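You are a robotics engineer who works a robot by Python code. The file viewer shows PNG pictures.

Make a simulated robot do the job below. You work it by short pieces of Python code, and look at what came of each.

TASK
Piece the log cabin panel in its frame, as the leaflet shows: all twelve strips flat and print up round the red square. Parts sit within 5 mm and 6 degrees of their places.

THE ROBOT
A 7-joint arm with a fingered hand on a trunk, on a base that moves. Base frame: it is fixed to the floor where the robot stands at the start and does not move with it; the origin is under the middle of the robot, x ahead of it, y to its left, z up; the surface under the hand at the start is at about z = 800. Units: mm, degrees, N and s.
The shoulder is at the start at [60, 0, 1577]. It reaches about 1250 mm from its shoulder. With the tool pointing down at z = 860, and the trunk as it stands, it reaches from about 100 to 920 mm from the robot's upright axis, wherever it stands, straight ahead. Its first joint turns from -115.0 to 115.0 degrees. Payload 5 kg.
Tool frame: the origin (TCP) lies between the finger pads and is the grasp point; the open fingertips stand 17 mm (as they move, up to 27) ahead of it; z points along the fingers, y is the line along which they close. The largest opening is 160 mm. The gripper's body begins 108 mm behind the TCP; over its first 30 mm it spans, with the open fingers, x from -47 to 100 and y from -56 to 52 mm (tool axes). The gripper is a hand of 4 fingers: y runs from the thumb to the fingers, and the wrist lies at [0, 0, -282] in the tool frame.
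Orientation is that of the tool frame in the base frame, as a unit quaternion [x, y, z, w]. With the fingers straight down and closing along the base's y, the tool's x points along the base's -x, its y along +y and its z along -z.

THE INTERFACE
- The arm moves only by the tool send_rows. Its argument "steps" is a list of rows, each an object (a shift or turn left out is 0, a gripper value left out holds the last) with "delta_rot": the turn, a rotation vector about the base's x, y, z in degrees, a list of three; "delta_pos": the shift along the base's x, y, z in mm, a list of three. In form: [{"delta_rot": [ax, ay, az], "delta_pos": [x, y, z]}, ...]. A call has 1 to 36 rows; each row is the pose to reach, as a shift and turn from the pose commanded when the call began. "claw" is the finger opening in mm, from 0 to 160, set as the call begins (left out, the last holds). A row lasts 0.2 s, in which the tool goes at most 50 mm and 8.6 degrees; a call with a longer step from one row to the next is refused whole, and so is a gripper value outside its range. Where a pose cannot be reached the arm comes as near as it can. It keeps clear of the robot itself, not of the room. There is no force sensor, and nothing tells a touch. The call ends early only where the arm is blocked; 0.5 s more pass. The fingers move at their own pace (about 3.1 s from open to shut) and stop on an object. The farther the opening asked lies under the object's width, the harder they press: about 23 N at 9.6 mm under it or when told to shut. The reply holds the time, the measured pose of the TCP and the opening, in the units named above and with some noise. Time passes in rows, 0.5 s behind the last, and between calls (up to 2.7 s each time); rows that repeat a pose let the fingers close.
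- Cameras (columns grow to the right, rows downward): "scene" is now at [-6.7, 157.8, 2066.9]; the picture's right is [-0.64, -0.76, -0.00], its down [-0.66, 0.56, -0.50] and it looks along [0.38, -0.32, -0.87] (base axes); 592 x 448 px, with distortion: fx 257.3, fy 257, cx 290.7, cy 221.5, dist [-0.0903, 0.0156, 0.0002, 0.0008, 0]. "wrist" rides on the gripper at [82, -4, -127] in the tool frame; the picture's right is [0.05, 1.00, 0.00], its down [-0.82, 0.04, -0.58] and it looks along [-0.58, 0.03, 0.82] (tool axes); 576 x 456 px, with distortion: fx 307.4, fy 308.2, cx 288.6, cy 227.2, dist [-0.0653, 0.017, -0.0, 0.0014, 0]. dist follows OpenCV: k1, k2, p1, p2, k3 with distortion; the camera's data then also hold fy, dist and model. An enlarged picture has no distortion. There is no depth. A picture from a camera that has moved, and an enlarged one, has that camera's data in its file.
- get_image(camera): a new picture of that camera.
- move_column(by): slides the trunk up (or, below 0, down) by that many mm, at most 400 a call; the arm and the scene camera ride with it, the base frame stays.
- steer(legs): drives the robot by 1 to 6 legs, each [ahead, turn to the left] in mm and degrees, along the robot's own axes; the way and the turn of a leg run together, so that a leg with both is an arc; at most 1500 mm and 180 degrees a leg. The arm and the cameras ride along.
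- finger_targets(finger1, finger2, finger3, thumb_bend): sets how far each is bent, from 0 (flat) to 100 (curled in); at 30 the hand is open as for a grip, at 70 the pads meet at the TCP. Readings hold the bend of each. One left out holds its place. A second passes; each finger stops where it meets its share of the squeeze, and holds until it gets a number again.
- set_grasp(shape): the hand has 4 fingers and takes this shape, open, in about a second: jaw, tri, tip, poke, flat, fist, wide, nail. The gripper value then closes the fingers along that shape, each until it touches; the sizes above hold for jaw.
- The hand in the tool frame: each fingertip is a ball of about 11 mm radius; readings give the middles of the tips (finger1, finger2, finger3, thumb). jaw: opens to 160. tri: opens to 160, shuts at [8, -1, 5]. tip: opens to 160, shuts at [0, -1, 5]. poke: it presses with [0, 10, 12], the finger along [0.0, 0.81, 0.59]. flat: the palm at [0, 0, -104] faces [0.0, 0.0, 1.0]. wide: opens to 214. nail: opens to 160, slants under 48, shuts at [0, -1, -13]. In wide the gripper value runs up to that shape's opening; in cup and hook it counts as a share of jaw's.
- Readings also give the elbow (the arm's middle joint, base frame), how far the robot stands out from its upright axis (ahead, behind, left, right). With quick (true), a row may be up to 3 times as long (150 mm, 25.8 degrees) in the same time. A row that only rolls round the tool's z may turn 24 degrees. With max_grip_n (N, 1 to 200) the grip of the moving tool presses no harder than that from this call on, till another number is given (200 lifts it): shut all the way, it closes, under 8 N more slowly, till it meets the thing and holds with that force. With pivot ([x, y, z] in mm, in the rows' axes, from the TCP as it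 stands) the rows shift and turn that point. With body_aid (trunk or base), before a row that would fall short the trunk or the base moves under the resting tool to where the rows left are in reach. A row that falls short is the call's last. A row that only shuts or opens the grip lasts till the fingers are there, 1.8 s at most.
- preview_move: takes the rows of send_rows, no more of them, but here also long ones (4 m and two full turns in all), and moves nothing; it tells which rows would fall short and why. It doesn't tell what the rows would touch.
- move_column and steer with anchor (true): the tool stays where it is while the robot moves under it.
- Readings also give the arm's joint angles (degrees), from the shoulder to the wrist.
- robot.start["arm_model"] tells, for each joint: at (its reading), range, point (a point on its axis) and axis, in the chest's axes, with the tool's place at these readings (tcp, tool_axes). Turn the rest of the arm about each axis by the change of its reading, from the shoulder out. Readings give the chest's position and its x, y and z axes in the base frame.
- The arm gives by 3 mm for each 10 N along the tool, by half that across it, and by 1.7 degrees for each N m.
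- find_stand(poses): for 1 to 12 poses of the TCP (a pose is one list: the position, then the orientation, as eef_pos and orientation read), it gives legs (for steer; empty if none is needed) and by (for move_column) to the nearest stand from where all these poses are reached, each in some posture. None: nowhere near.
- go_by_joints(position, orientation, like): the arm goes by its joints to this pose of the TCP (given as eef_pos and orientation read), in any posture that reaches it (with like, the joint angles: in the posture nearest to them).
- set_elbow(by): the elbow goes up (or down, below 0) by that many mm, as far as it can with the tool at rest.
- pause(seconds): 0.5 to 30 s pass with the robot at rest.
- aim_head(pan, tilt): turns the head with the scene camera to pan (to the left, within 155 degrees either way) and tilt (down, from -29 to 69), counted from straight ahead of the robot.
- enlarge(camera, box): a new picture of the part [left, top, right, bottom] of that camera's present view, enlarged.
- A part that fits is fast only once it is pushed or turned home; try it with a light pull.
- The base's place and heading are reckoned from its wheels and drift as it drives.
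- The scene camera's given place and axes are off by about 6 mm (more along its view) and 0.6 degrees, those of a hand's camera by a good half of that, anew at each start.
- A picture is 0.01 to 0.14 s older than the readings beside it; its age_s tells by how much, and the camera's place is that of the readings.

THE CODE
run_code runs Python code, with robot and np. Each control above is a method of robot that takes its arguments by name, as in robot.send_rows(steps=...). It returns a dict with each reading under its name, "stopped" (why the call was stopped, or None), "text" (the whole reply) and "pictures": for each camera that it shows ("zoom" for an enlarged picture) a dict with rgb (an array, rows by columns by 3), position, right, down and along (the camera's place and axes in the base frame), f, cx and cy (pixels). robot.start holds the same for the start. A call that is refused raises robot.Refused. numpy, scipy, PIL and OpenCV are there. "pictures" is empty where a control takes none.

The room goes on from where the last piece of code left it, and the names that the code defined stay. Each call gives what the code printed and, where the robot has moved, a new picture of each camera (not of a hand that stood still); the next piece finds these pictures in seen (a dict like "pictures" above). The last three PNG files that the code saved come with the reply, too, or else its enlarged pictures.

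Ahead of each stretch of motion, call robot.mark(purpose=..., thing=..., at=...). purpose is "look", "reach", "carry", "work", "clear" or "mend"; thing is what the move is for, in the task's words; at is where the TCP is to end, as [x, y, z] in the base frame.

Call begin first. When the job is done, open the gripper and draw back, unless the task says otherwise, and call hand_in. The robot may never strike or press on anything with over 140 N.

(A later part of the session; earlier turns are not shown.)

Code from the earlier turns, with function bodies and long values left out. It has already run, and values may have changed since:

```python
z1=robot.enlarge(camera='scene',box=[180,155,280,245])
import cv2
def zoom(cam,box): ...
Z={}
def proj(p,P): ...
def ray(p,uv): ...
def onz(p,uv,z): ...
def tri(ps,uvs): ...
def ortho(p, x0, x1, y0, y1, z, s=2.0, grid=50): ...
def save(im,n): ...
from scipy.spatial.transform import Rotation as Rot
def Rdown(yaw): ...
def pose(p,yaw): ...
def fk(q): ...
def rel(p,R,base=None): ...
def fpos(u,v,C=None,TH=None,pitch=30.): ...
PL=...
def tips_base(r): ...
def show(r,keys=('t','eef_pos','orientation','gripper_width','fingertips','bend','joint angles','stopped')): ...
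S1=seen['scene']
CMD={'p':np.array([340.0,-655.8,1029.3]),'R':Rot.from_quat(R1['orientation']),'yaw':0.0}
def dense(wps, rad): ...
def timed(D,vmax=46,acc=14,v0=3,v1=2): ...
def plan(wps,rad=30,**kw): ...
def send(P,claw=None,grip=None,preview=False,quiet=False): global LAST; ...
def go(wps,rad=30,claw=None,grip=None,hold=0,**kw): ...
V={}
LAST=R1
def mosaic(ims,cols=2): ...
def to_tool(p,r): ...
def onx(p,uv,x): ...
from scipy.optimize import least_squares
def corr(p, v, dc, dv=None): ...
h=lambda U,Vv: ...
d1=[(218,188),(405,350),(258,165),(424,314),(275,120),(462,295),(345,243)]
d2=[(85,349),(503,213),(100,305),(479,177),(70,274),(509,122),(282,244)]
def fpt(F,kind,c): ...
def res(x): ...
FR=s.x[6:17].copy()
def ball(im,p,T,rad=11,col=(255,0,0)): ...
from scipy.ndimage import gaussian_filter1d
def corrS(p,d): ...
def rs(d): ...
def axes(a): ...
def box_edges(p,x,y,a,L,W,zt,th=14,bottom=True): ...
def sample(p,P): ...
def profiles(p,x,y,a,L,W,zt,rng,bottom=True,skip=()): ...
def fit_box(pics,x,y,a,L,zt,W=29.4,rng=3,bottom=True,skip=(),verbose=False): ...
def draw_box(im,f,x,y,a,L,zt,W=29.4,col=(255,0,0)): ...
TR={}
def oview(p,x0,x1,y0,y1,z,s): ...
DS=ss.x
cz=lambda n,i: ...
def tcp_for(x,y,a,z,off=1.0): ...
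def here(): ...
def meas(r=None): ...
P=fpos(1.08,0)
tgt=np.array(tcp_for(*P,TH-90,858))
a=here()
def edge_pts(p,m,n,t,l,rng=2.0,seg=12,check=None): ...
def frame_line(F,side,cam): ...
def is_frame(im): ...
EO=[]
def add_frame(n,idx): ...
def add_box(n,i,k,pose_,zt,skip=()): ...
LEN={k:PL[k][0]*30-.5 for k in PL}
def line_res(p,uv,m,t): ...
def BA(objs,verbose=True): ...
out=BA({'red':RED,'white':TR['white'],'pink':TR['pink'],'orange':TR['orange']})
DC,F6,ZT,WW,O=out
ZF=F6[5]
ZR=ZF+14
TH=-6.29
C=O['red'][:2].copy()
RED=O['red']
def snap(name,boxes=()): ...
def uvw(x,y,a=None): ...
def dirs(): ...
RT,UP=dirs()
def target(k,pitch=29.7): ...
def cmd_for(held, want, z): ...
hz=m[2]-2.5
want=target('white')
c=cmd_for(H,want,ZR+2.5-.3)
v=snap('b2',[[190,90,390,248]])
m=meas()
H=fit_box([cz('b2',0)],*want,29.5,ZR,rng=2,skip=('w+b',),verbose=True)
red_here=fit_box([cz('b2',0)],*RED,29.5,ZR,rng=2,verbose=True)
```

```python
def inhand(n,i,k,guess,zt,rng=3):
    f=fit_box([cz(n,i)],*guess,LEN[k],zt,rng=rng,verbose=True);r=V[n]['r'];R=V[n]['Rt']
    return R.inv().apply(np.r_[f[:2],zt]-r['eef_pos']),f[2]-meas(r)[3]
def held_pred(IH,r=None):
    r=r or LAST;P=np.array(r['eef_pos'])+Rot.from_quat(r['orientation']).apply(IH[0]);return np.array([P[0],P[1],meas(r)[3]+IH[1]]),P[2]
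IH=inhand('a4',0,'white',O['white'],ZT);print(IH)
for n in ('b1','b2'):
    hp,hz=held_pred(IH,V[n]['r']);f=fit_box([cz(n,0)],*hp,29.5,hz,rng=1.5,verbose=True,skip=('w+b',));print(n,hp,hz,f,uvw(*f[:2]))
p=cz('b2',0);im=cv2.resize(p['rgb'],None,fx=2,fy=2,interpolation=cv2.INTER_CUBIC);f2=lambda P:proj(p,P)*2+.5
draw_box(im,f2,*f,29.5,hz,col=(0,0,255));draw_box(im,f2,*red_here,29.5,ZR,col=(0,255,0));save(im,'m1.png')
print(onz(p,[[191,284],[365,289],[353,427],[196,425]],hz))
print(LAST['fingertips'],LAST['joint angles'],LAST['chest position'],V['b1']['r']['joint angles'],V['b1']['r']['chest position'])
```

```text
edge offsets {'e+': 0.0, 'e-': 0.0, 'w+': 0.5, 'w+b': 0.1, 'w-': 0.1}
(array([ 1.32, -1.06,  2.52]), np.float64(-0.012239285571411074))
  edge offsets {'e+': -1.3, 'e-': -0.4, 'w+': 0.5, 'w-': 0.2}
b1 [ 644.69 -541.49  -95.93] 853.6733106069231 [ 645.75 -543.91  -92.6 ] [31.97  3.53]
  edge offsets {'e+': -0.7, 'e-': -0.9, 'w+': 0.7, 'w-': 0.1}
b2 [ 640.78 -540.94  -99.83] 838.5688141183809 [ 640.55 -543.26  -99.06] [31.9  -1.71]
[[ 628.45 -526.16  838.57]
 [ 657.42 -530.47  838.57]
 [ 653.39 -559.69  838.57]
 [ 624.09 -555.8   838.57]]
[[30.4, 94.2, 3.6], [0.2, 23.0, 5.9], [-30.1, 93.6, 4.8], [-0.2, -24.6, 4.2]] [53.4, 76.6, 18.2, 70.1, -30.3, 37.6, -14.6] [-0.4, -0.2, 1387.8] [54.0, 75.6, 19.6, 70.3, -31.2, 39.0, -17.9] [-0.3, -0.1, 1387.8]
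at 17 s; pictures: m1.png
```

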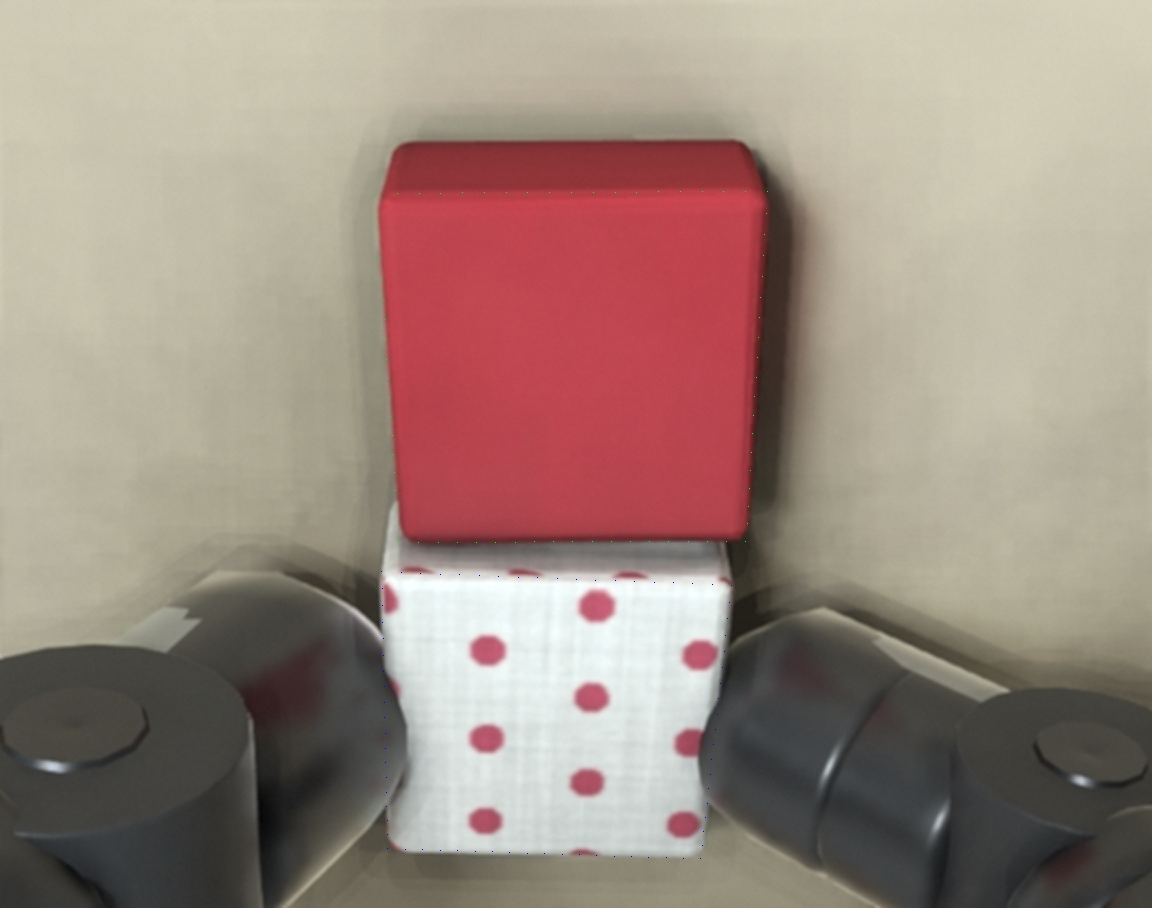

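```python
for n,v in V.items():
    p=v['z'][0];ct=to_tool(p,v['r']);print(n,v['r']['t'],ct['position'],ct['along'].round(4)*100,ct['right'].round(4)*100,p['age_s'],v['r']['bend'],v['r']['fingertips'][0])
p=cz('a4',0);Tt=onz(p,[[191,108],[368,114],[353,254],[195,249]],ZT);print(Tt.mean(0),fit_box([p],*O['white'],29.5,ZT))
for n in ('a4','b1','b2'):
    p=V[n]['z'][0];print(n,p['f'],p['cx'],p['cy'])
g=robot.get_image(camera='wrist')['pictures']['wrist'];print(g['position'],V['b2']['z'][0]['position'],seen['wrist']['position'],LAST['pictures']['wrist']['position'] if LAST['pictures'] else None)
print(LAST['text'])
```

```text
start 4.3 [  82.65   -4.65 -127.03] [-57.88   3.06  81.48] [ 5.08 99.87 -0.14] 0.027 [4.0, 30.0, 4.0, 25.0] [30.1, 121.9, -13.1]
a1 7.3 [  82.34   -3.65 -127.31] [-57.43   3.    81.81] [ 5.2  99.87 -0.  ] 0.053 [2.0, 60.0, 2.0, 58.0] [30.6, 123.8, -14.6]
a2 9.9 [  81.62   -4.67 -127.18] [-57.86   2.99  81.5 ] [ 5.12 99.86 -0.04] 0.046 [2.0, 59.0, 2.0, 59.0] [30.6, 123.8, -14.6]
a3 11.3 [  81.63   -4.44 -126.38] [-57.46   2.93  81.8 ] [ 5.06 99.87 -0.02] 0.026 [2.0, 60.0, 3.0, 60.0] [29.4, 124.4, -14.7]
a4 12.4 [  81.51   -4.22 -126.46] [-57.39   2.83  81.85] [ 5.04 99.87  0.09] 0.024 [6.0, 64.0, 6.0, 63.0] [30.1, 120.4, -10.3]
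b1 15.6 [  81.54   -4.11 -129.35] [-57.76   2.95  81.59] [ 5.06 99.87 -0.02] 0.049 [27.0, 64.0, 27.0, 63.0] [30.4, 94.2, 3.6]
b2 17.4 [  80.44   -4.31 -127.28] [-57.52   3.02  81.75] [ 5.34 99.85  0.06] 0.045 [27.0, 64.0, 27.0, 63.0] [30.4, 94.2, 3.6]
[ 441.8  -281.88  822.38] [ 441.41 -281.93 -122.63]
a4 875.6 284.3 221.9
b1 868.5 284.5 394.8
b2 868.5 284.5 394.8
[ 650.8 -461.3  967.7] [ 650.8 -461.3  967.7] [ 650.8 -461.3  967.7] None
t: 17.4
eef_pos: [641.6, -542.4, 841.1]
orientation: [0.765, 0.644, -0.002, 0.004]
gripper_width: 25.5
shape: tip
bend: [27.0, 64.0, 27.0, 63.0]
fingertips: [[30.4, 94.2, 3.6], [0.2, 23.0, 5.9], [-30.1, 93.6, 4.8], [-0.2, -24.6, 4.2]]
joint angles: [53.4, 76.6, 18.2, 70.1, -30.3, 37.6, -14.6]
elbow: [367.8, -389.6, 1465.5]
joints allow a turn about the tool's z of: [240.0, -170.0]
trunk travel left (down, up): [-742.0, 248.0]
robot x, y, heading: [0.2, -2.6, -0.1]
stands out: [754.0, 310.0, 350.0, 602.0]
chest position: [-0.4, -0.2, 1387.8]
chest axes: [[1.0, -0.0003, 0.0], [0.0003, 1.0, 0.0004], [0.0, -0.0004, 1.0]]
head pan, tilt: [-40.1, 60.0]
at 17 s; pictures: none, as the robot has not moved
```

```python
def camR(p): return np.array([p['right'],p['down'],p['along']]).T
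def cam_yaw(p): return np.degrees(np.arctan2(-p['right'][0],p['right'][1]))
def to_cam(p,f,zt): return camR(p).T@(np.r_[f[:2],zt]-p['position']),f[2]-cam_yaw(p)
def from_cam(p,IC):
    P=p['position']+camR(p)@IC[0];return np.array([P[0],P[1],cam_yaw(p)+IC[1]]),P[2]
IC=to_cam(cz('a4',0),fit_box([cz('a4',0)],*O['white'],29.5,ZT),ZT)
for n in ('b1','b2'): print(n,from_cam(cz(n,0),IC))
hp,hz=from_cam(cz('b2',0),IC)
want=target('white',29.5);want[:2]+=red_here[:2]-C
d=np.r_[want[:2]-hp[:2],ZR-hz-.3,want[2]-hp[2]];print(d)
c=here()+d-RT*.6
r=go([c+RT*1.5+[0,0,.6,0],c],rad=1,acc=2,v0=1.5,v1=.5)
v=snap('b3',[[190,90,390,248]])
hp,hz=from_cam(cz('b3',0),IC);H=fit_box([cz('b3',0)],*hp,29.5,hz,rng=1,skip=('w+b',),verbose=True);red_here=fit_box([cz('b3',0)],*RED,29.5,ZR,rng=2,verbose=True)
print(hp,hz,H,red_here,uvw(*H[:2])-uvw(*red_here[:2]))
```

```text
b1 (array([ 644.93, -542.07,  -95.92]), np.float64(856.9186911439649))
b2 (array([ 640.76, -542.23,  -99.66]), np.float64(839.5241802811844))
[ 2.02  0.38 -4.48  3.37]
rows 7 t 19.0 cmd [ 643.3 -539.7  834.9  -96.5] meas-cmd [-0.3 -2.3  1.5] rot [-0.09 -0.08  0.01] w 25.8 tips [0.2, 23.0, 5.9] [-0.2, -24.6, 4.2] stopped None
  edge offsets {'e+': -0.1, 'e-': -1.0, 'w+': 0.2, 'w-': 0.0}
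  edge offsets {'e+': 0.0, 'e-': 0.0, 'w+': 0.5, 'w+b': 0.2, 'w-': 0.3}
[ 642.98 -541.13  -96.57] 836.1707311885043 [ 642.76 -541.71  -96.19] [ 646.67 -512.5   -96.31] [29.47 -0.68]
at 19 s; pictures: scene, wrist, 124_zoom.png
```

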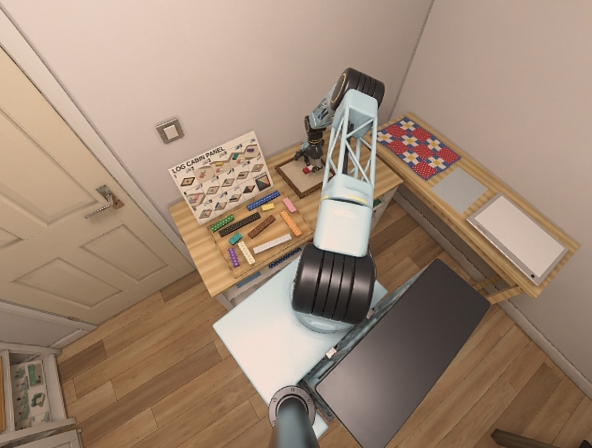

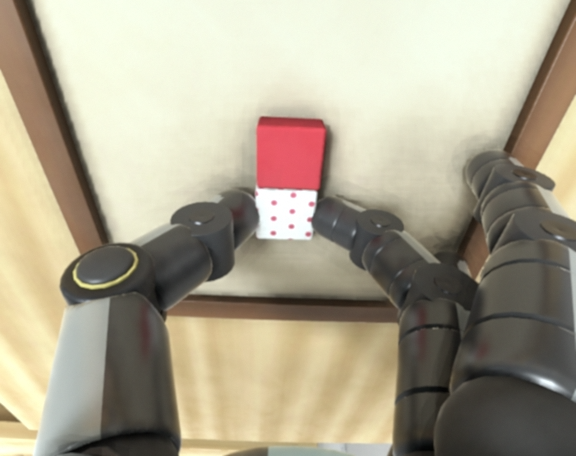

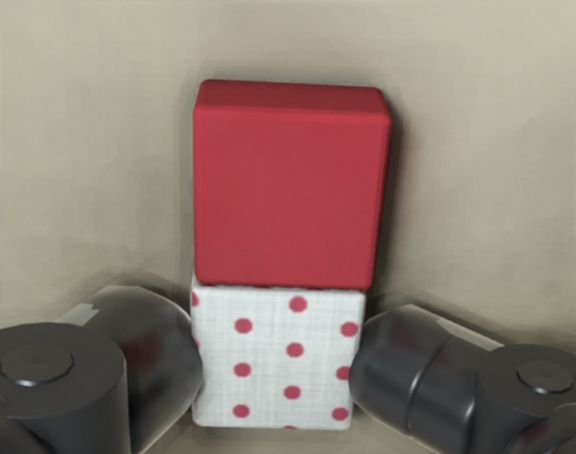

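```python
for k in TR:
    if k not in ('white','pink','orange'): TR[k]=TR[k]+[2.4,-.4,-.6]
a=here()
robot.mark(purpose='clear',thing='white square strip',at=[float(a[0]),float(a[1]),float(a[2]+28)])
tgt=np.array(tcp_for(*TR['yellow'],856))
Pn=plan([a+[0,0,55,0],tgt+[0,0,30,0],tgt],rad=[(25,70),(70,24)],acc=10,v0=1)
Pn=np.vstack([a+[0,0,.2,0],Pn]);print(Pn.round(1)[:5])
r=send(np.array([a+[0,0,.2,0],a+[0,0,1,0],a+[0,0,6,0],a+[0,0,16,0],a+[0,0,26,0]]),claw=44,grip=200)
print(r['bend'])
robot.mark(purpose='reach',thing='yellow strip',at=[float(tgt[0]),float(tgt[1]),824.])
a=here()
r=go([a+[0,0,28,0],tgt+[0,0,30,0],tgt],rad=[(28,70),(70,24)],acc=11,claw=70)
print(r['bend'],r['fingertips'])
v=snap('y1',[[170,90,420,288]])
f=fit_box([cz('y1',0)],*TR['yellow'],LEN['yellow'],ZT,rng=4,verbose=True);print(f,TR['yellow'])
```

```text
[[ 643.3 -539.7  835.1  -96.5]
 [ 643.3 -539.7  840.5  -96.5]
 [ 643.3 -539.7  855.5  -96.5]
 [ 642.6 -534.1  878.3  -95.2]
 [ 639.1 -508.1  888.1  -89.3]]
rows 5 t 21.5 cmd [ 643.3 -539.7  860.9  -96.5] meas-cmd [ 1.4  0.4 -0.2] rot [-0.17 -0.15 -0.15] w 44.7 tips [-0.2, 32.9, 7.3] [-0.5, -34.3, 3.0] stopped None
[2.0, 59.0, 2.0, 59.0]
rows 15 t 25.0 cmd [ 599.6 -214.   856.   -22.6] meas-cmd [0.2 1.1 0.2] rot [-0.13 -0.09  0.  ] w 69.4 tips [-0.4, 45.0, 6.9] [-0.4, -47.8, 3.2] stopped None
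[2.0, 53.0, 2.0, 53.0] [[30.8, 124.3, -15.3], [-0.4, 45.0, 6.9], [-30.7, 122.5, -14.0], [-0.4, -47.8, 3.2]]
  edge offsets {'e+': 0.4, 'e-': 0.1, 'w+': 0.2, 'w+b': 0.0, 'w-': 0.3}
[ 600.45 -216.47  -22.6 ] [ 599.18 -214.96  -22.6 ]
at 25 s; pictures: scene, wrist, 129_zoom.png
```

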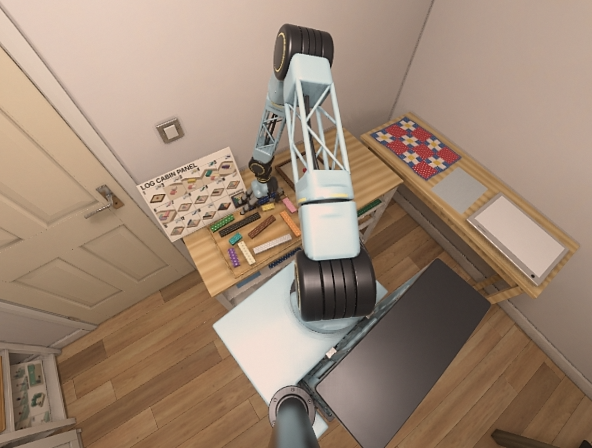

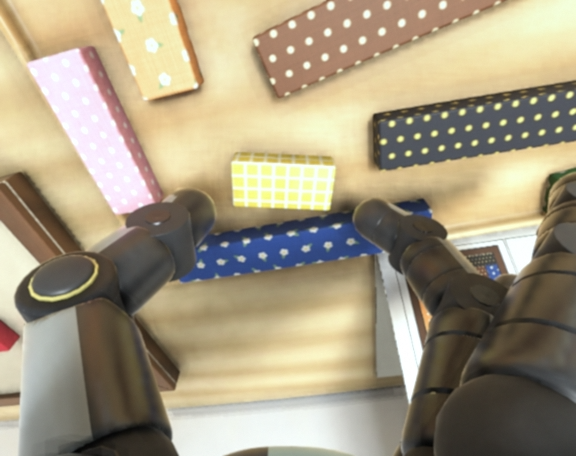

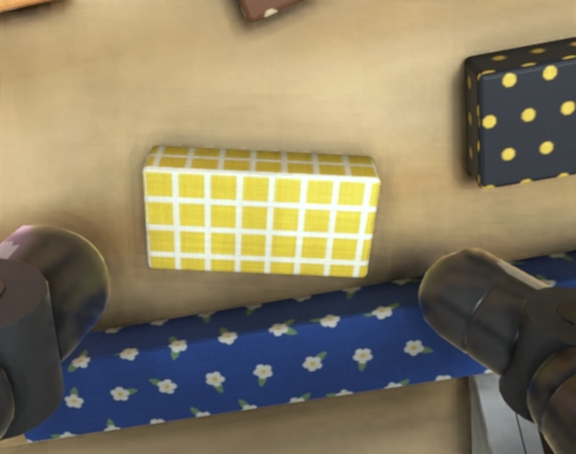

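```python
S2=seen['scene']
Z['l2']=zoom('scene',[125,135,285,256])
v=V['y1'];v['z']+=[zoom('wrist',b) for b in ([330,190,576,385],[300,240,460,420])]
save(cv2.resize(Z['l2']['rgb'],None,fx=2,fy=2,interpolation=cv2.INTER_CUBIC),'m1.png')
save(mosaic([z['rgb'] for z in v['z'][1:]]),'m2.png')
save(cv2.resize(S1['rgb'][120:260,140:310],None,fx=6,fy=6,interpolation=cv2.INTER_CUBIC),'m3.png')
```

```text
at 25 s; pictures: m1.png, m2.png, m3.png
```

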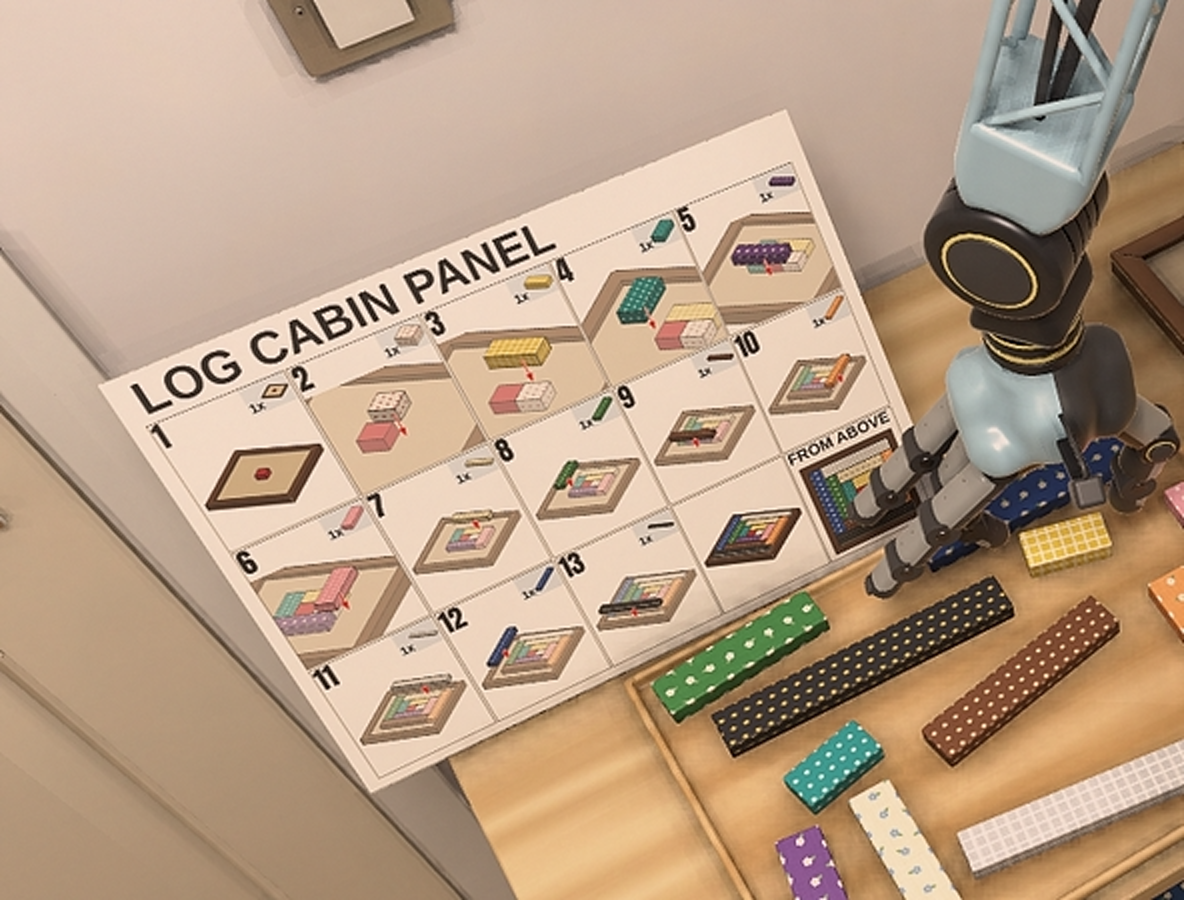

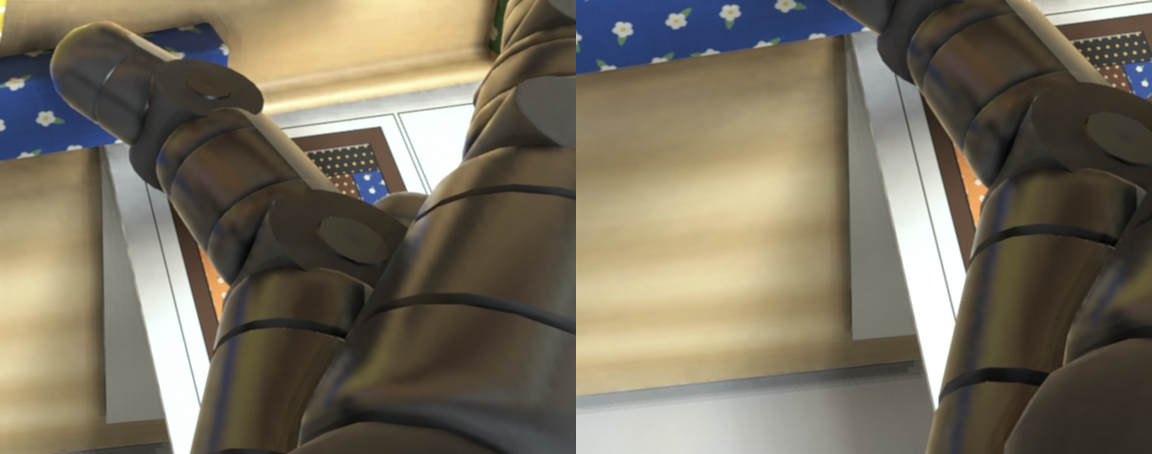

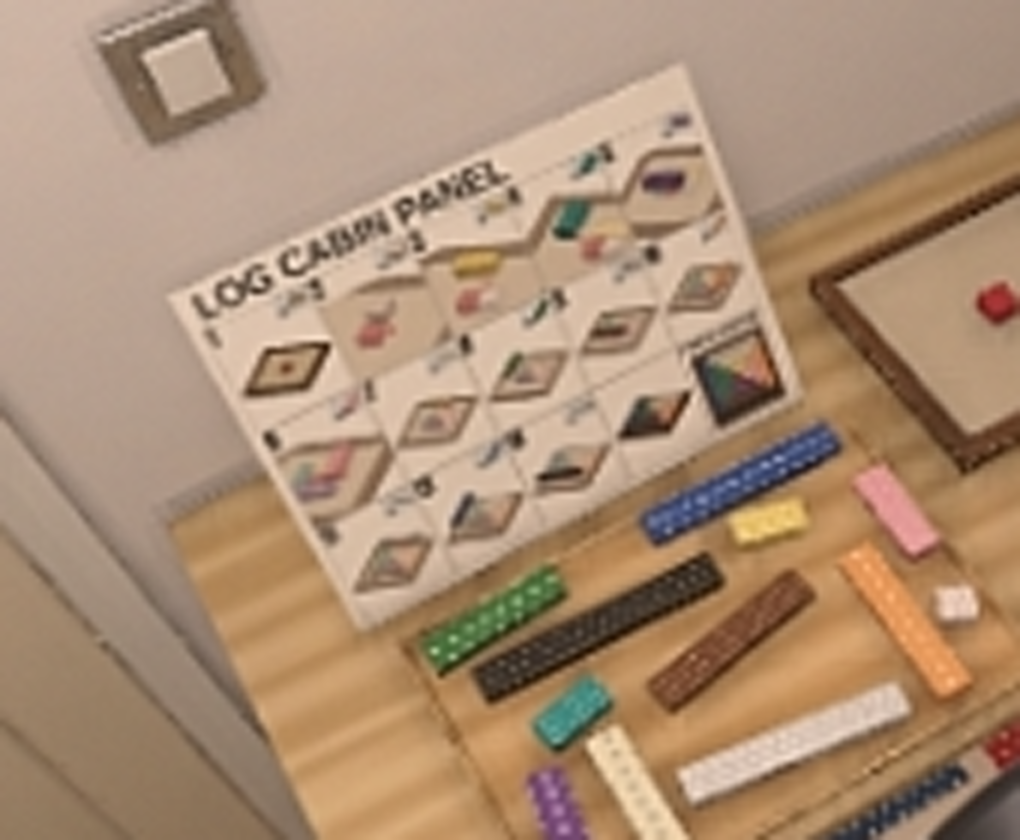

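```python
DS2=DS.copy();DS2[:2]+=[2.4,-.4]
def card(x,y,a,lean,w,hh,z0=806.):
    t=np.radians(a);l=np.array([-np.sin(t),np.cos(t),0]);b=np.array([np.cos(t),np.sin(t),0]);u=b*np.sin(np.radians(lean))+np.array([0,0,1])*np.cos(np.radians(lean))
    c=np.array([x,y,z0]);return np.array([c+l*w/2+u*hh,c-l*w/2+u*hh,c-l*w/2,c+l*w/2])
pz1=corrS(z1['pictures']['zoom'],DS2);pS1=corrS(S1,DS2);pl2=corrS(Z['l2'],DS2)
uvS1=(np.array([(166,293),(682,62),(805,400),(360,631)])-2.5)/6+[140,120]
def rl(x):
    o=[(proj(pz1,card(*x[:3],*x[6:9]))-[(66,205),(440,27),(526,259),(203,437)]).ravel()/1.5,(proj(pS1,card(*x[:3],*x[6:9]))-uvS1).ravel()/.5,
       (proj(pl2,card(*x[3:6],*x[6:9])[[0,1,3]])-[h(99,384),h(785,109),h(371,793)]).ravel()]
    return np.concatenate(o)
sl=least_squares(rl,[720,-110,-6,710,40,-6,25,420,297]);print(sl.x,sl.fun.round(1))
LF0=card(*sl.x[:3],*sl.x[6:9]);LF1=card(*sl.x[3:6],*sl.x[6:9]);print(LF0);print(LF1)
print('foot',onz(cz('y1',2),[[852-576,338],[846-576,36]],807.5),onz(cz('y1',1),[[106,423]],807.5))
print('table back edge',onz(cz('y1',2),[[0,394],[910-576,360]],806))
print('table left edge',onz(pl2,[h(452,763),h(519,898)],806),onz(pS1,(np.array([(165,520),(322,835)])-2.5)/6+[140,120],806))
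print('tray corner',onz(pl2,[h(628,680)],812), onz(corrS(Z['trayL'],DS2),proj(Z['trayL'],[[697,87,817]]),812))
for k in ('green','black','teal','blue'):
    print(k,fit_box([pl2],*TR[k],LEN[k],ZT,rng=4),TR[k])
print('switch',tri([pz1,pS1],[(78,55),(np.array([188,72])-2.5)/6+[140,120]]))
print(tips_base(LAST),LAST['elbow'])
```

```text
[ 712.38 -111.9    -6.27  709.39   39.58   -9.     29.54  420.48  302.99] [-0.9 -1.  -0.8 -0.9 -0.5  0.2  0.  -0.9  1.   1.6  1.4  1.1  0.2  0.4  0.8  1.1 -0.5  0.2  0.3  0.   0.3 -0.3]
[[ 883.8    80.78 1069.61]
 [ 837.91 -337.19 1069.61]
 [ 689.43 -320.88  806.  ]
 [ 735.32   97.09  806.  ]]
[[ 889.81  223.86 1069.61]
 [ 824.03 -191.44 1069.61]
 [ 676.5  -168.07  806.  ]
 [ 742.28  247.23  806.  ]]
foot [[ 864.98 -201.91  807.5 ]
 [ 685.84 -172.65  807.5 ]] [[ 865.94 -202.22  807.5 ]]
table back edge [[ 875.77 -340.5   806.  ]
 [ 896.4  -179.79  806.  ]]
table left edge [[727.72 196.71 806.  ]
 [614.57 209.88 806.  ]] [[943.94 172.87 806.  ]
 [603.68 209.01 806.  ]]
tray corner [[703.73  75.95 812.  ]] [[702.69  76.47 812.  ]]
green [669.07   7.78  -2.1 ] [668.87   7.79  -2.52]
black [609.23 -52.82  -8.67] [609.21 -52.92  -9.21]
teal [558.75   6.78   5.63] [558.66   6.62   5.32]
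blue [ 647.29 -219.69   -8.05] [ 647.07 -222.69   -7.97]
switch (array([ 881.44,    2.7 , 1227.04]), [np.float64(2.293011798216896), np.float64(2.293011798216907)])
[[ 619.1   -86.27  871.23]
 [ 617.47 -171.52  849.23]
 [ 675.19 -111.57  870.08]
 [ 581.81 -257.19  853.08]] [445.9, -260.6, 1571.5]
at 25 s; pictures: none, as the robot has not moved
```

```python
def onplane(p,uv,P0,n):
    d=ray(p,uv);return p['position']+d*(((P0-p['position'])@n)/(d@n))[:,None]
nW=np.array([1,-.128,0]);nW/=np.linalg.norm(nW);PW=np.array([896.4,-179.8,806])
Z['door']=zoom('scene',[60,100,200,240]);pd=corrS(Z['door'],DS2);save(pd['rgb'],'m1.png')
pS2=corrS(S2,DS2)
for off in (10,-50): print(off,onplane(pS2,[[108,198],[88,216],[170,130]],PW+nW*off,nW))
def simpush(pose1,d,dp,cd=81,rho2=17500*.85):
    x,y,a=pose1;t=np.radians(a);l=np.array([-np.sin(t),np.cos(t)]);b=np.array([np.cos(t),np.sin(t)])
    G=np.array([x,y])+b*cd;N=300;clear=[]
    for i in range(N):
        l=np.array([-np.sin(t),np.cos(t)]);b=np.array([np.cos(t),np.sin(t)]);r_=l*210+b*(d-cd);k=np.array([-r_[1],r_[0]])
        vv=np.linalg.solve(np.eye(2)+np.outer(k,k)/rho2,dp/N);G=G+vv;t+=k@vv/rho2
        c_=G-b*cd-l*210;clear.append(c_[0]-(703.7+(c_[1]-76)*.125))
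    return np.r_[G-np.array([np.cos(t),np.sin(t)])*cd,np.degrees(t)],min(clear[10:])
def edgept(ps,d):
    t=np.radians(ps[2]);return np.array(ps[:2])+210.2*np.array([-np.sin(t),np.cos(t)])+d*np.array([np.cos(t),np.sin(t)])
L0,L1=sl.x[:3].copy(),sl.x[3:6].copy()
for d in (30,40,50,60):
    print(d,[simpush(L1,d,edgept(L0,d)-edgept(L1,d),cd) for cd in (75,81,90)])
```

```text
10 [[ 974.78  353.82 1012.34]
 [ 989.83  471.34  968.66]
 [ 928.63   -6.77 1200.  ]]
-50 [[ 912.64  340.86 1067.25]
 [ 926.72  450.92 1026.35]
 [ 869.41    3.18 1243.  ]]
30 [(array([ 716.58, -112.94,   -5.09]), np.float64(4.523671574714172)), (array([ 720.32, -113.78,   -4.06]), np.float64(4.73127473560362)), (array([ 725.73, -114.88,   -2.57]), np.float64(5.03270624375682))]
40 [(array([ 710.11, -111.19,   -6.9 ]), np.float64(4.163996394083483)), (array([ 713.95, -112.38,   -5.82]), np.float64(4.378120073651644)), (array([ 719.57, -113.97,   -4.26]), np.float64(4.691270313017867))]
50 [(array([ 703.62, -108.56,   -8.75]), np.float64(3.7974532660647355)), (array([ 707.49, -110.09,   -7.65]), np.float64(4.016132805169377)), (array([ 713.22, -112.2 ,   -6.02]), np.float64(4.338311162115815))]
60 [(array([ 697.24, -105.04,  -10.62]), np.float64(3.276618723645015)), (array([ 701.07, -106.91,   -9.51]), np.float64(3.648696727448282)), (array([ 706.82, -109.54,   -7.85]), np.float64(3.976892911782329))]
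at 25 s; pictures: m1.png
```

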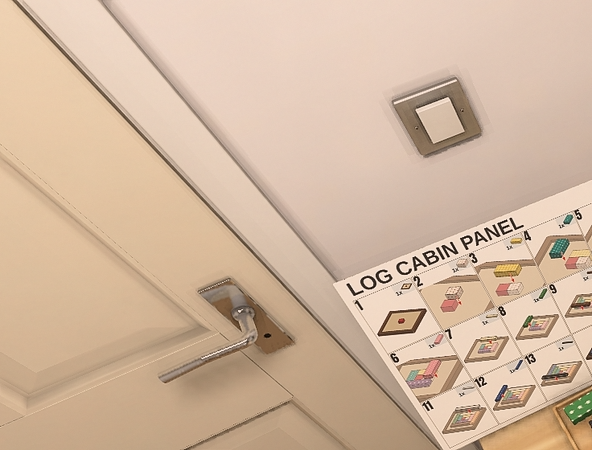

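```python
E1=edgept(L1,42);E0=edgept(L0,42);print(E1,E0)
ya=3;ey=axes(ya)[0][:2]
pre=np.r_[E1+axes(-9)[0][:2]*(12+14)+ey*93,867,ya];print(pre)
wps=[[598,-150,888,-12],[640,pre[1]+22,885,ya],pre]
Pn=plan(wps,rad=[40,(90,90)],acc=10);print(send(Pn,preview=True))
robot.mark(purpose='mend',thing='leaflet',at=[float(v) for v in pre[:3]])
r=send(Pn,claw=160)
v=snap('m1',[[0,100,260,306]])
Z['l3']=zoom('scene',[115,135,275,256]);print(tips_base(r))
```

```text
[783.76 240.62] [777.07  92.46]
[782.96 359.17 867.     3.  ]
every row is in reach
rows 21 t 29.5 cmd [783.  359.2 867.    3. ] meas-cmd [0.8 0.6 0.2] rot [-0.12  0.11 -0.02] w 159.9 tips [-0.5, 90.8, 6.4] [-0.5, -92.7, 4.4] stopped None
[[746.61 482.36 882.32]
 [779.57 450.49 860.62]
 [807.17 484.61 880.6 ]
 [789.11 267.24 862.98]]
at 30 s; pictures: scene, wrist, 138_zoom.png, 139_zoom.png
```

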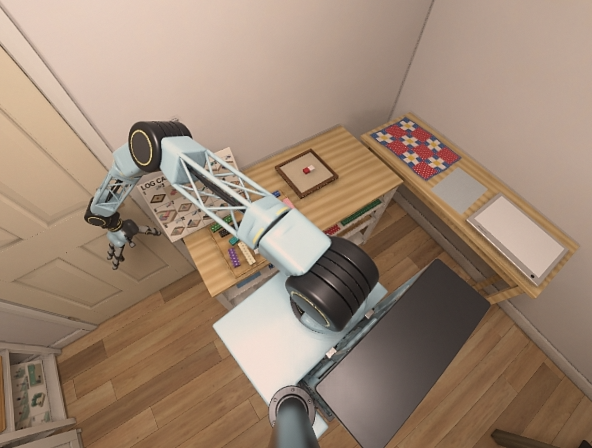

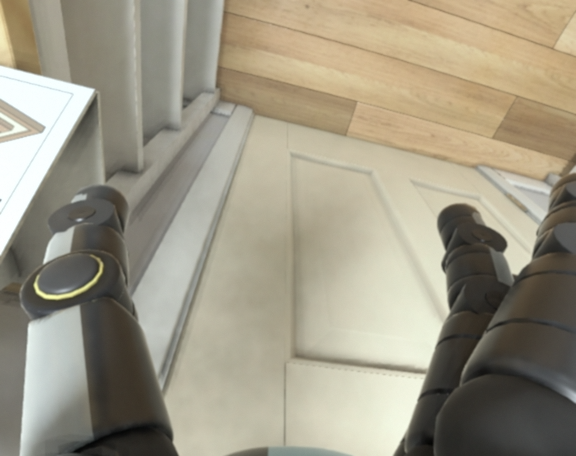

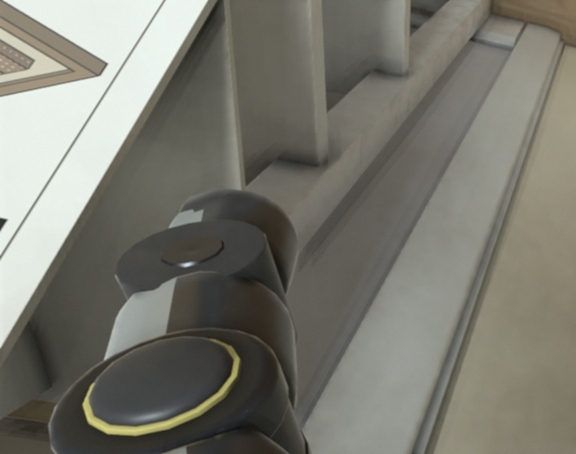

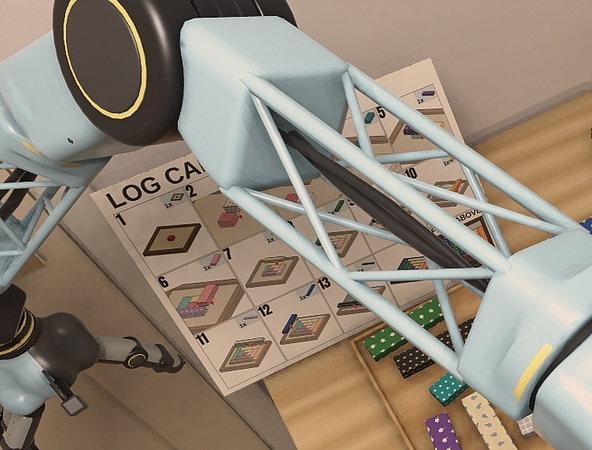

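```python
pf_=V['m1']['full'];print(onz(pf_,[[97,89]],807),LF1[3]);print(proj(pf_,[np.r_[E1,880]]))
dE=E0-E1;a=here();l9=axes(-9)[0][:2]
con=a[:2]-l9*14
fin=np.r_[con+dE,867,ya]
robot.mark(purpose='mend',thing='leaflet',at=[float(v) for v in fin[:3]])
r=go([np.r_[con,867,ya],np.r_[con+dE*.5,867,ya]],rad=5,vmax=13,acc=3,v0=2,v1=1)
v=snap('m2',[[0,50,260,256]])
Z['l4']=zoom('scene',[130,125,290,246])
```

```text
[[744.61 244.59 807.  ]] [742.28 247.23 806.  ]
[[ 28.29 212.25]]
rows 11 t 32.0 cmd [777.4 271.3 867.    3. ] meas-cmd [-0.   1.  -0.6] rot [-0.11 -0.12 -0.02] w 159.7 tips [-0.5, 90.8, 6.4] [-0.5, -92.7, 4.4] stopped None
at 32 s; pictures: scene, wrist, 143_zoom.png, 144_zoom.png
```

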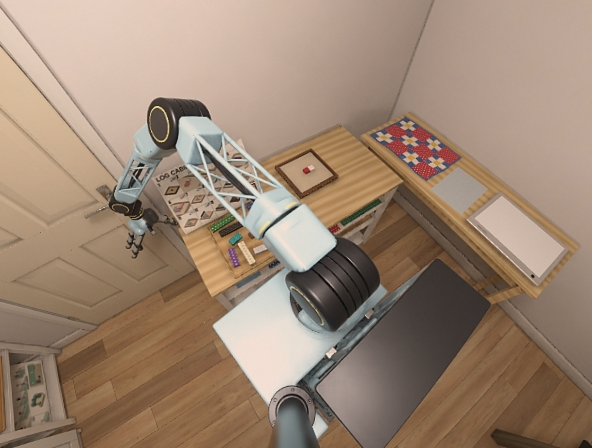

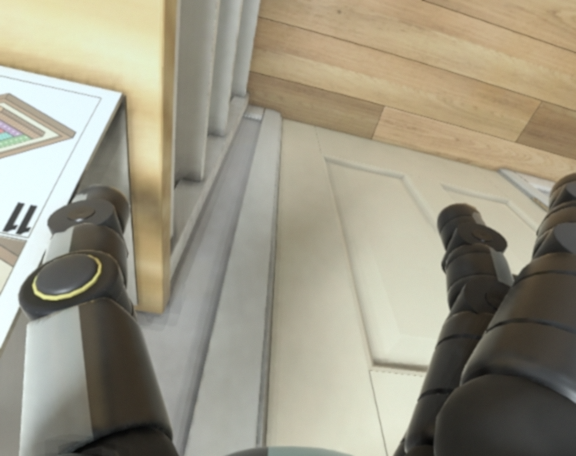

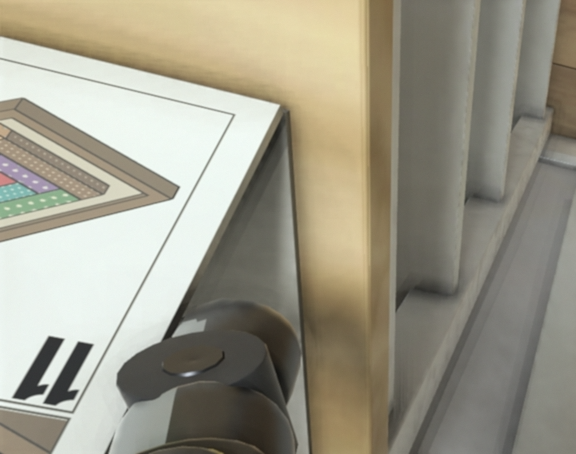

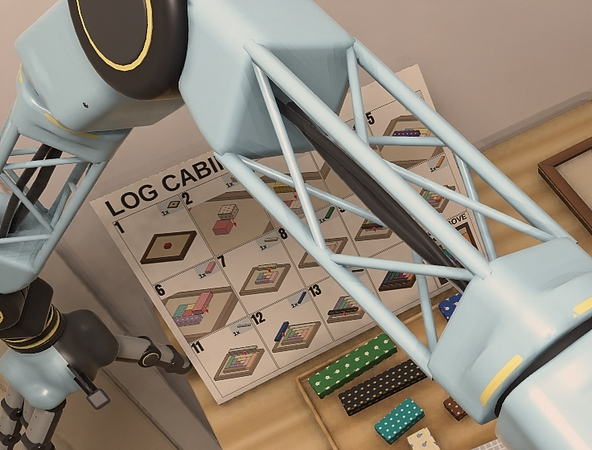

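```python
def leaf_pose(p,idx,uv,g):
    s_=least_squares(lambda x:(proj(p,card(*x,*sl.x[6:9])[idx])-uv).ravel(),g);return s_.x,s_.fun.round(1)
L2,e=leaf_pose(corrS(Z['l4'],DS2),[0,1,3],[(89,202),(417,64),(220,406)],(L0+L1)/2);print(L2,e)
for d in (40,50): print(d,simpush(L2,d,edgept(L0,d)-edgept(L2,d)))
print(edgept(L0,45)-edgept(L2,45))
```

```text
[709.37 -32.71  -7.16] [ 0.3  0.8  0.2 -0.4 -0.6 -0.4]
40 (array([ 713.72, -112.31,   -5.89]), np.float64(19.75405398597843))
50 (array([ 710.73, -111.3 ,   -6.73]), np.float64(19.563714411304545))
[ -0.19 -78.1 ]
at 32 s; pictures: none, as the robot has not moved
```

```python
a=here();d=edgept(L0,45)-edgept(L2,45)
r=go([a+[d[0],d[1],0,0]],vmax=13,acc=3,v0=2,v1=1)
Z['l5']=zoom('scene',[145,120,305,241])
def hand_spheres(w):
    S=[]
    def cap(a,b,r_):
        for t in np.linspace(0,1,7): S.append([*(np.array(a)*(1-t)+np.array(b)*t),r_])
    for sx in (30,-30):
        cap((sx,48,-108),(sx,98,-62),16);cap((sx,98,-62),(sx,124,-14),14);cap((sx,75,-55),(sx,94,5),14)
    for sg in (1,-1):
        k=sg*(55+w*.24);cap((0,sg*45,-108),(0,k,-57),17);cap((0,k,-57),(0,sg*(w/2+12),5),14)
    for x in (-25,25):
        for y in (-35,35): cap((x,y,-112),(x,y,-160),27)
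    cap((82,-4,-127),(60,-4,-150),24);cap((0,0,-170),(0,0,-300),62)
    return np.array(S)
def leaf_clear(P,w,held=0):
    S=hand_spheres(w)
    if held: S=np.vstack([S]+[[[sx,y,10,8] for y in np.linspace(-held/2,held/2,9)] for sx in (-10,10)])
    Cd=card(*LEAF,*sl.x[6:9]);o=Cd[3];e1=Cd[2]-o;e2=Cd[0]-o;out=[]
    Pd=np.vstack([here(),P]);Pd=np.vstack([np.linspace(Pd[i],Pd[i+1],4,endpoint=False) for i in range(len(Pd)-1)]+[Pd[-1:]])
    for p in Pd:
        X=Rdown(p[3]).apply(S[:,:3])+p[:3]-o
        q=np.clip(X@e1/(e1@e1),0,1)[:,None]*e1+np.clip(X@e2/(e2@e2),0,1)[:,None]*e2
        wall=(PW-(X+o))@nW-S[:,3]
        out.append(min((np.linalg.norm(X-q,axis=1)-S[:,3]).min(),wall.min()))
    out=np.array(out);return round(out.min(),1),Pd[out.argmin()].round()
```

```text
rows 11 t 34.6 cmd [777.2 193.2 867.    3. ] meas-cmd [0.6 1.5 0.1] rot [-0.11 -0.12 -0.02] w 159.6 tips [-0.5, 90.8, 6.4] [-0.5, -92.7, 4.4] stopped None
at 35 s; pictures: scene, wrist, 147_zoom.png
```

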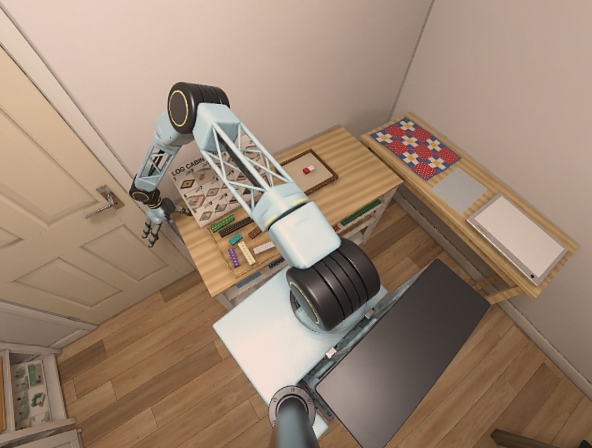

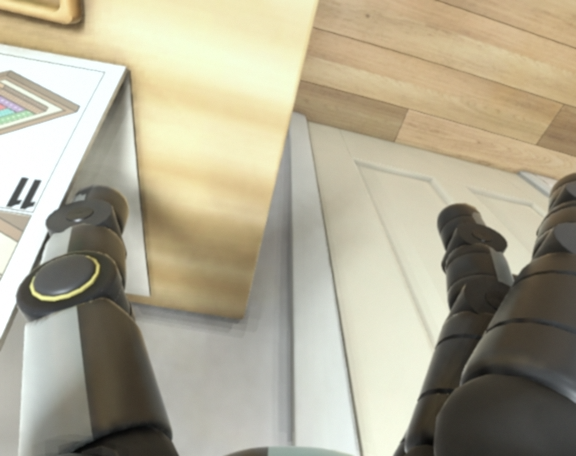

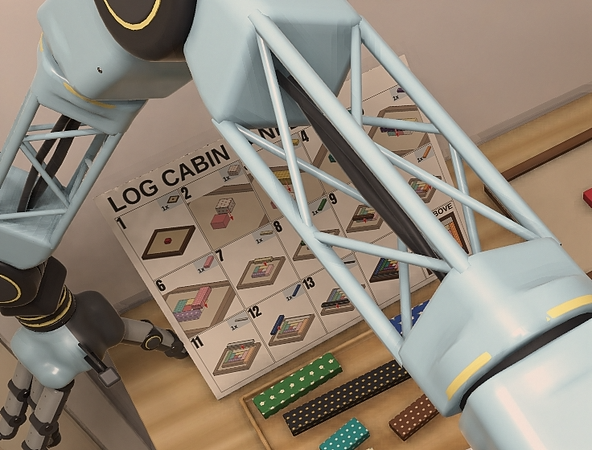

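```python
LEAF,e=leaf_pose(corrS(Z['l5'],DS2),[0,1,3],[(91,200),(402,54),(217,400)],L0);print('leaflet now',LEAF,'was',L0,e)
TR['yellow']=np.array([600.2,-215.8,-22.6])
a=here();tgt=np.array(tcp_for(*TR['yellow'],850))
Pn=plan([a+[-4,24,2,0],[600,200,880,-3],tgt+[-8,25,28,0],tgt],rad=[(14,30),(90,120),(60,25)],acc=11,v0=4)
print(len(Pn),leaf_clear(Pn[2:],130),leaf_clear(Pn[6:],100),send(Pn,preview=True))
keep=dict(CMD)
for i in range(2,len(Pn),2):
    CMD['p']=Pn[i-1,:3];CMD['yaw']=Pn[i-1,3];print(i,leaf_clear(Pn[i:i+2],max(70,160-10*i)))
CMD.update(keep)
```

```text
leaflet now [ 707.08 -107.07   -4.25] was [ 712.38 -111.9    -6.27] [-0.2 -0.7  0.1 -0.2  0.2  0.8]
18 (np.float64(-5.6), array([777., 193., 867.,   3.])) (np.float64(0.9), array([777., 193., 867.,   3.])) every row is in reach
2 (np.float64(16.1), array([763., 214., 869.,   3.]))
4 (np.float64(50.7), array([696., 210., 874.,   0.]))
6 (np.float64(111.5), array([621., 172., 878.,  -4.]))
8 (np.float64(84.4), array([596.,   1., 879., -13.]))
10 (np.float64(74.2), array([595., -87., 879., -17.]))
12 (np.float64(64.8), array([ 594., -160.,  877.,  -21.]))
14 (np.float64(50.4), array([ 597., -203.,  863.,  -23.]))
16 (np.float64(40.2), array([ 601., -215.,  850.,  -23.]))
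at 35 s; pictures: scene, wrist
```

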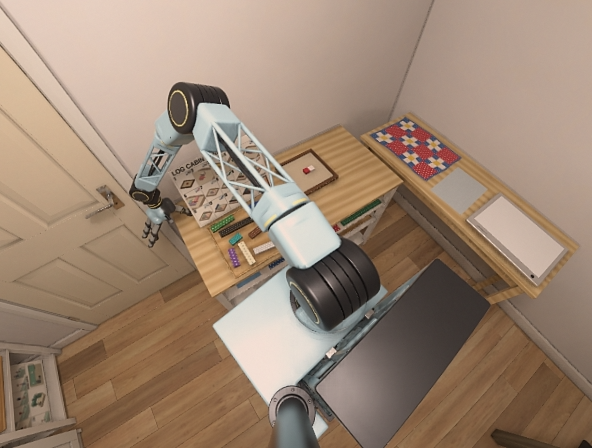

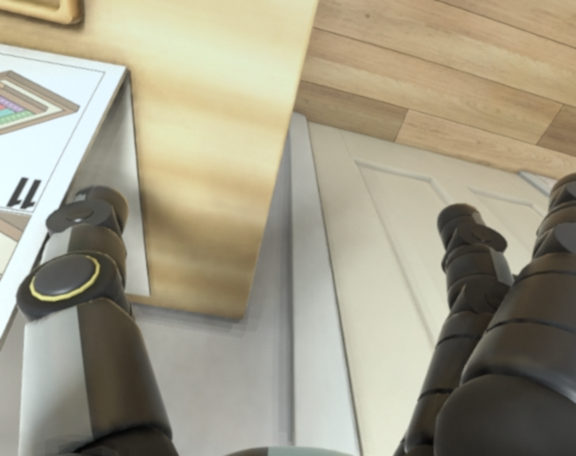

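```python
robot.mark(purpose='reach',thing='yellow strip',at=[float(tgt[0]),float(tgt[1]),824.])
r=send(Pn,claw=70)
v=snap('y2',[[170,90,420,288],[100,40,576,417]])
f=fit_box([cz('y2',0)],*TR['yellow'],LEN['yellow'],ZT,rng=4,verbose=True);print(f,TR['yellow'])
for k in ('blue','black'): print(k,fit_box([cz('y2',1),v['full']],*TR[k],LEN[k],ZT,rng=4),TR[k])
MOUNT=np.array([81.7,-4.3,-127.3])
def cam_tcp(v): return v['z'][0]['position']-v['Rt'].apply(MOUNT)
print(cam_tcp(v)-CMD['p'])
```

```text
rows 18 t 38.7 cmd [ 600.6 -214.9  850.   -22.6] meas-cmd [0.4 0.4 1.6] rot [ 0.11 -0.02  0.34] w 70.3 tips [-0.4, 44.7, 5.3] [-0.4, -47.8, 4.5] stopped None
  edge offsets {'e+': -0.2, 'e-': -0.1, 'w+': 0.2, 'w+b': -0.1, 'w-': 0.0}
[ 598.74 -216.71  -22.6 ] [ 600.2 -215.8  -22.6]
blue [ 647.29 -217.87   -7.67] [ 647.07 -222.69   -7.97]
black [609.42 -55.68  -8.88] [609.21 -52.92  -9.21]
[-0.7   0.26  0.78]
at 39 s; pictures: scene, wrist, 153_zoom.png, 154_zoom.png
```

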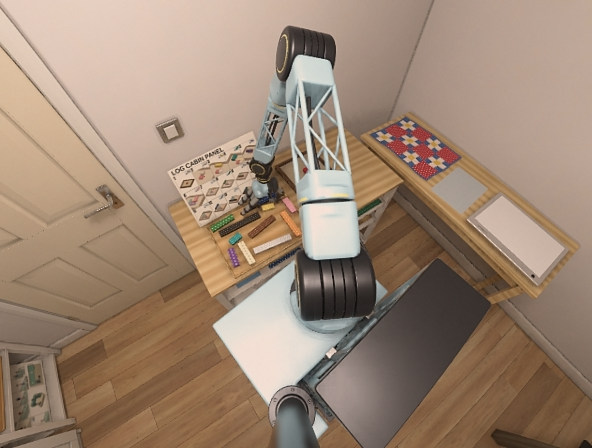

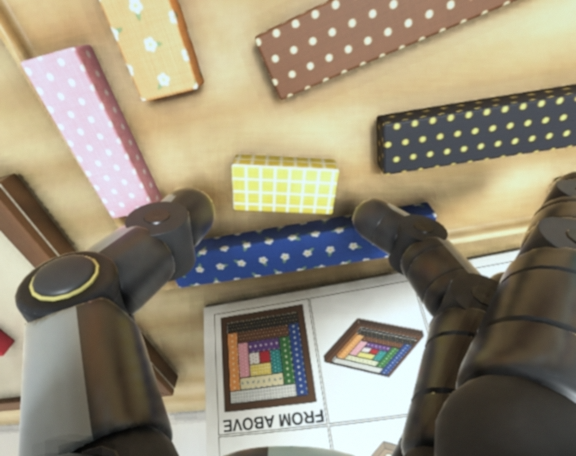

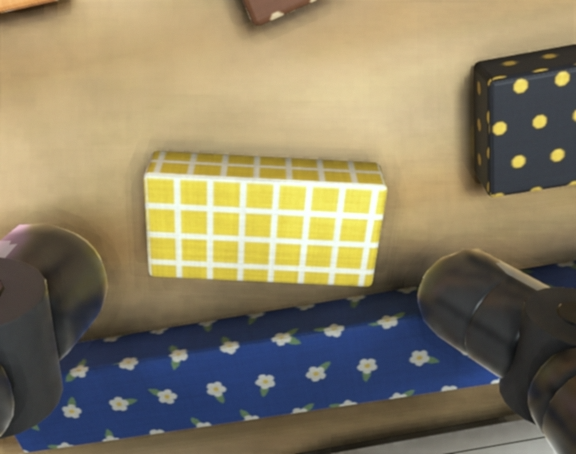

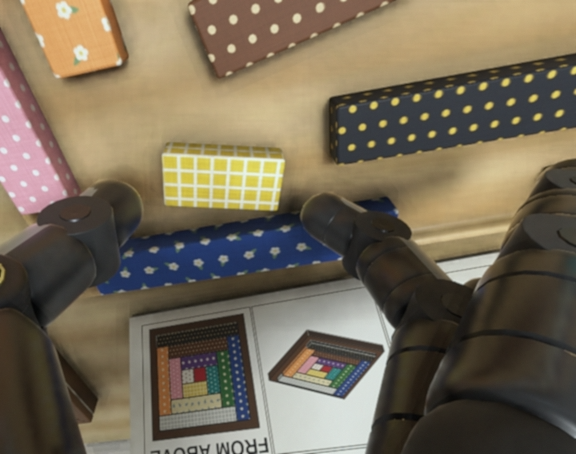

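```python
ZG=824.3
def cam_pose(v):
    y=cam_yaw(v['z'][0])-CY0;return np.r_[cam_tcp(v),y]
CY0=np.mean([cam_yaw(V[n]['z'][0])-meas(V[n]['r'])[3] for n in V]);print(CY0)
def grasp_cmd(v,f,z=ZG,off=1.0):
    t=np.array(tcp_for(*f,z,off));m=cam_pose(v);c=here()+t-m;c[2]=z;return c
def boxfor(p,f,L,zt,mg=14):
    e,w=axes(f[2]);c=np.r_[f[:2],zt];uv=proj(p,[c+i*e*(L/2+mg)+j*w*(15+mg)-[0,0,k] for i in (1,-1) for j in (1,-1) for k in (0,14)])
    return fitbox(uv)
def fitbox(uv):
    a,b=uv.min(0),uv.max(0);a=np.maximum(a,0);b=np.minimum(b,[576,456]);return [int(a[0]),int(a[1]),int(b[0]),int(b[1])]
def grip(k,f,under=5.5):
    global IC
    r=send([here()],claw=LEN[k]-under)
    v=snap(k+'G');v['z']=[zoom('wrist',boxfor(v['full'],f,LEN[k],ZT))]
    g=fit_box([cz(k+'G',0)],*f,LEN[k],ZT,rng=4,verbose=True);IC=to_cam(cz(k+'G',0),g,ZT)
    print('held',g,'tcp',cam_pose(v),r['bend'],r['fingertips']);return g
c=grasp_cmd(v,f);print(c)
r=go([c+[0,0,12,0],c],rad=10,acc=5,v0=2,v1=1)
g=grip('yellow',f)
```

```text
2.935413521428378
[ 599.82 -216.04  824.3   -22.9 ]
rows 5 t 40.0 cmd [ 599.8 -216.   824.3  -22.9] meas-cmd [ 0.4 -0.2 -0.3] rot [-0.02 -0.11  0.17] w 70.3 tips [-0.4, 44.7, 5.3] [-0.4, -47.8, 4.5] stopped None
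rows 1 t 41.5 cmd [ 599.8 -216.   824.3  -22.9] meas-cmd [1.7 2.  0.6] rot [ 0.11 -0.02  0.17] w 55.1 tips [-0.3, 36.4, 5.9] [-0.4, -40.3, 3.8] stopped None
  edge offsets {'e+': 0.7, 'e-': -0.2, 'w+': 0.6, 'w+b': 0.6, 'w-': 0.2}
held [ 600.23 -216.52  -22.45] tcp [ 599.87 -215.66  826.08  -22.79] [12.0, 57.0, 11.0, 56.0] [[31.0, 111.8, -4.0], [-0.3, 36.4, 5.9], [-29.9, 113.4, -5.6], [-0.4, -40.3, 3.8]]
at 42 s; pictures: scene, wrist, 159_zoom.png
```

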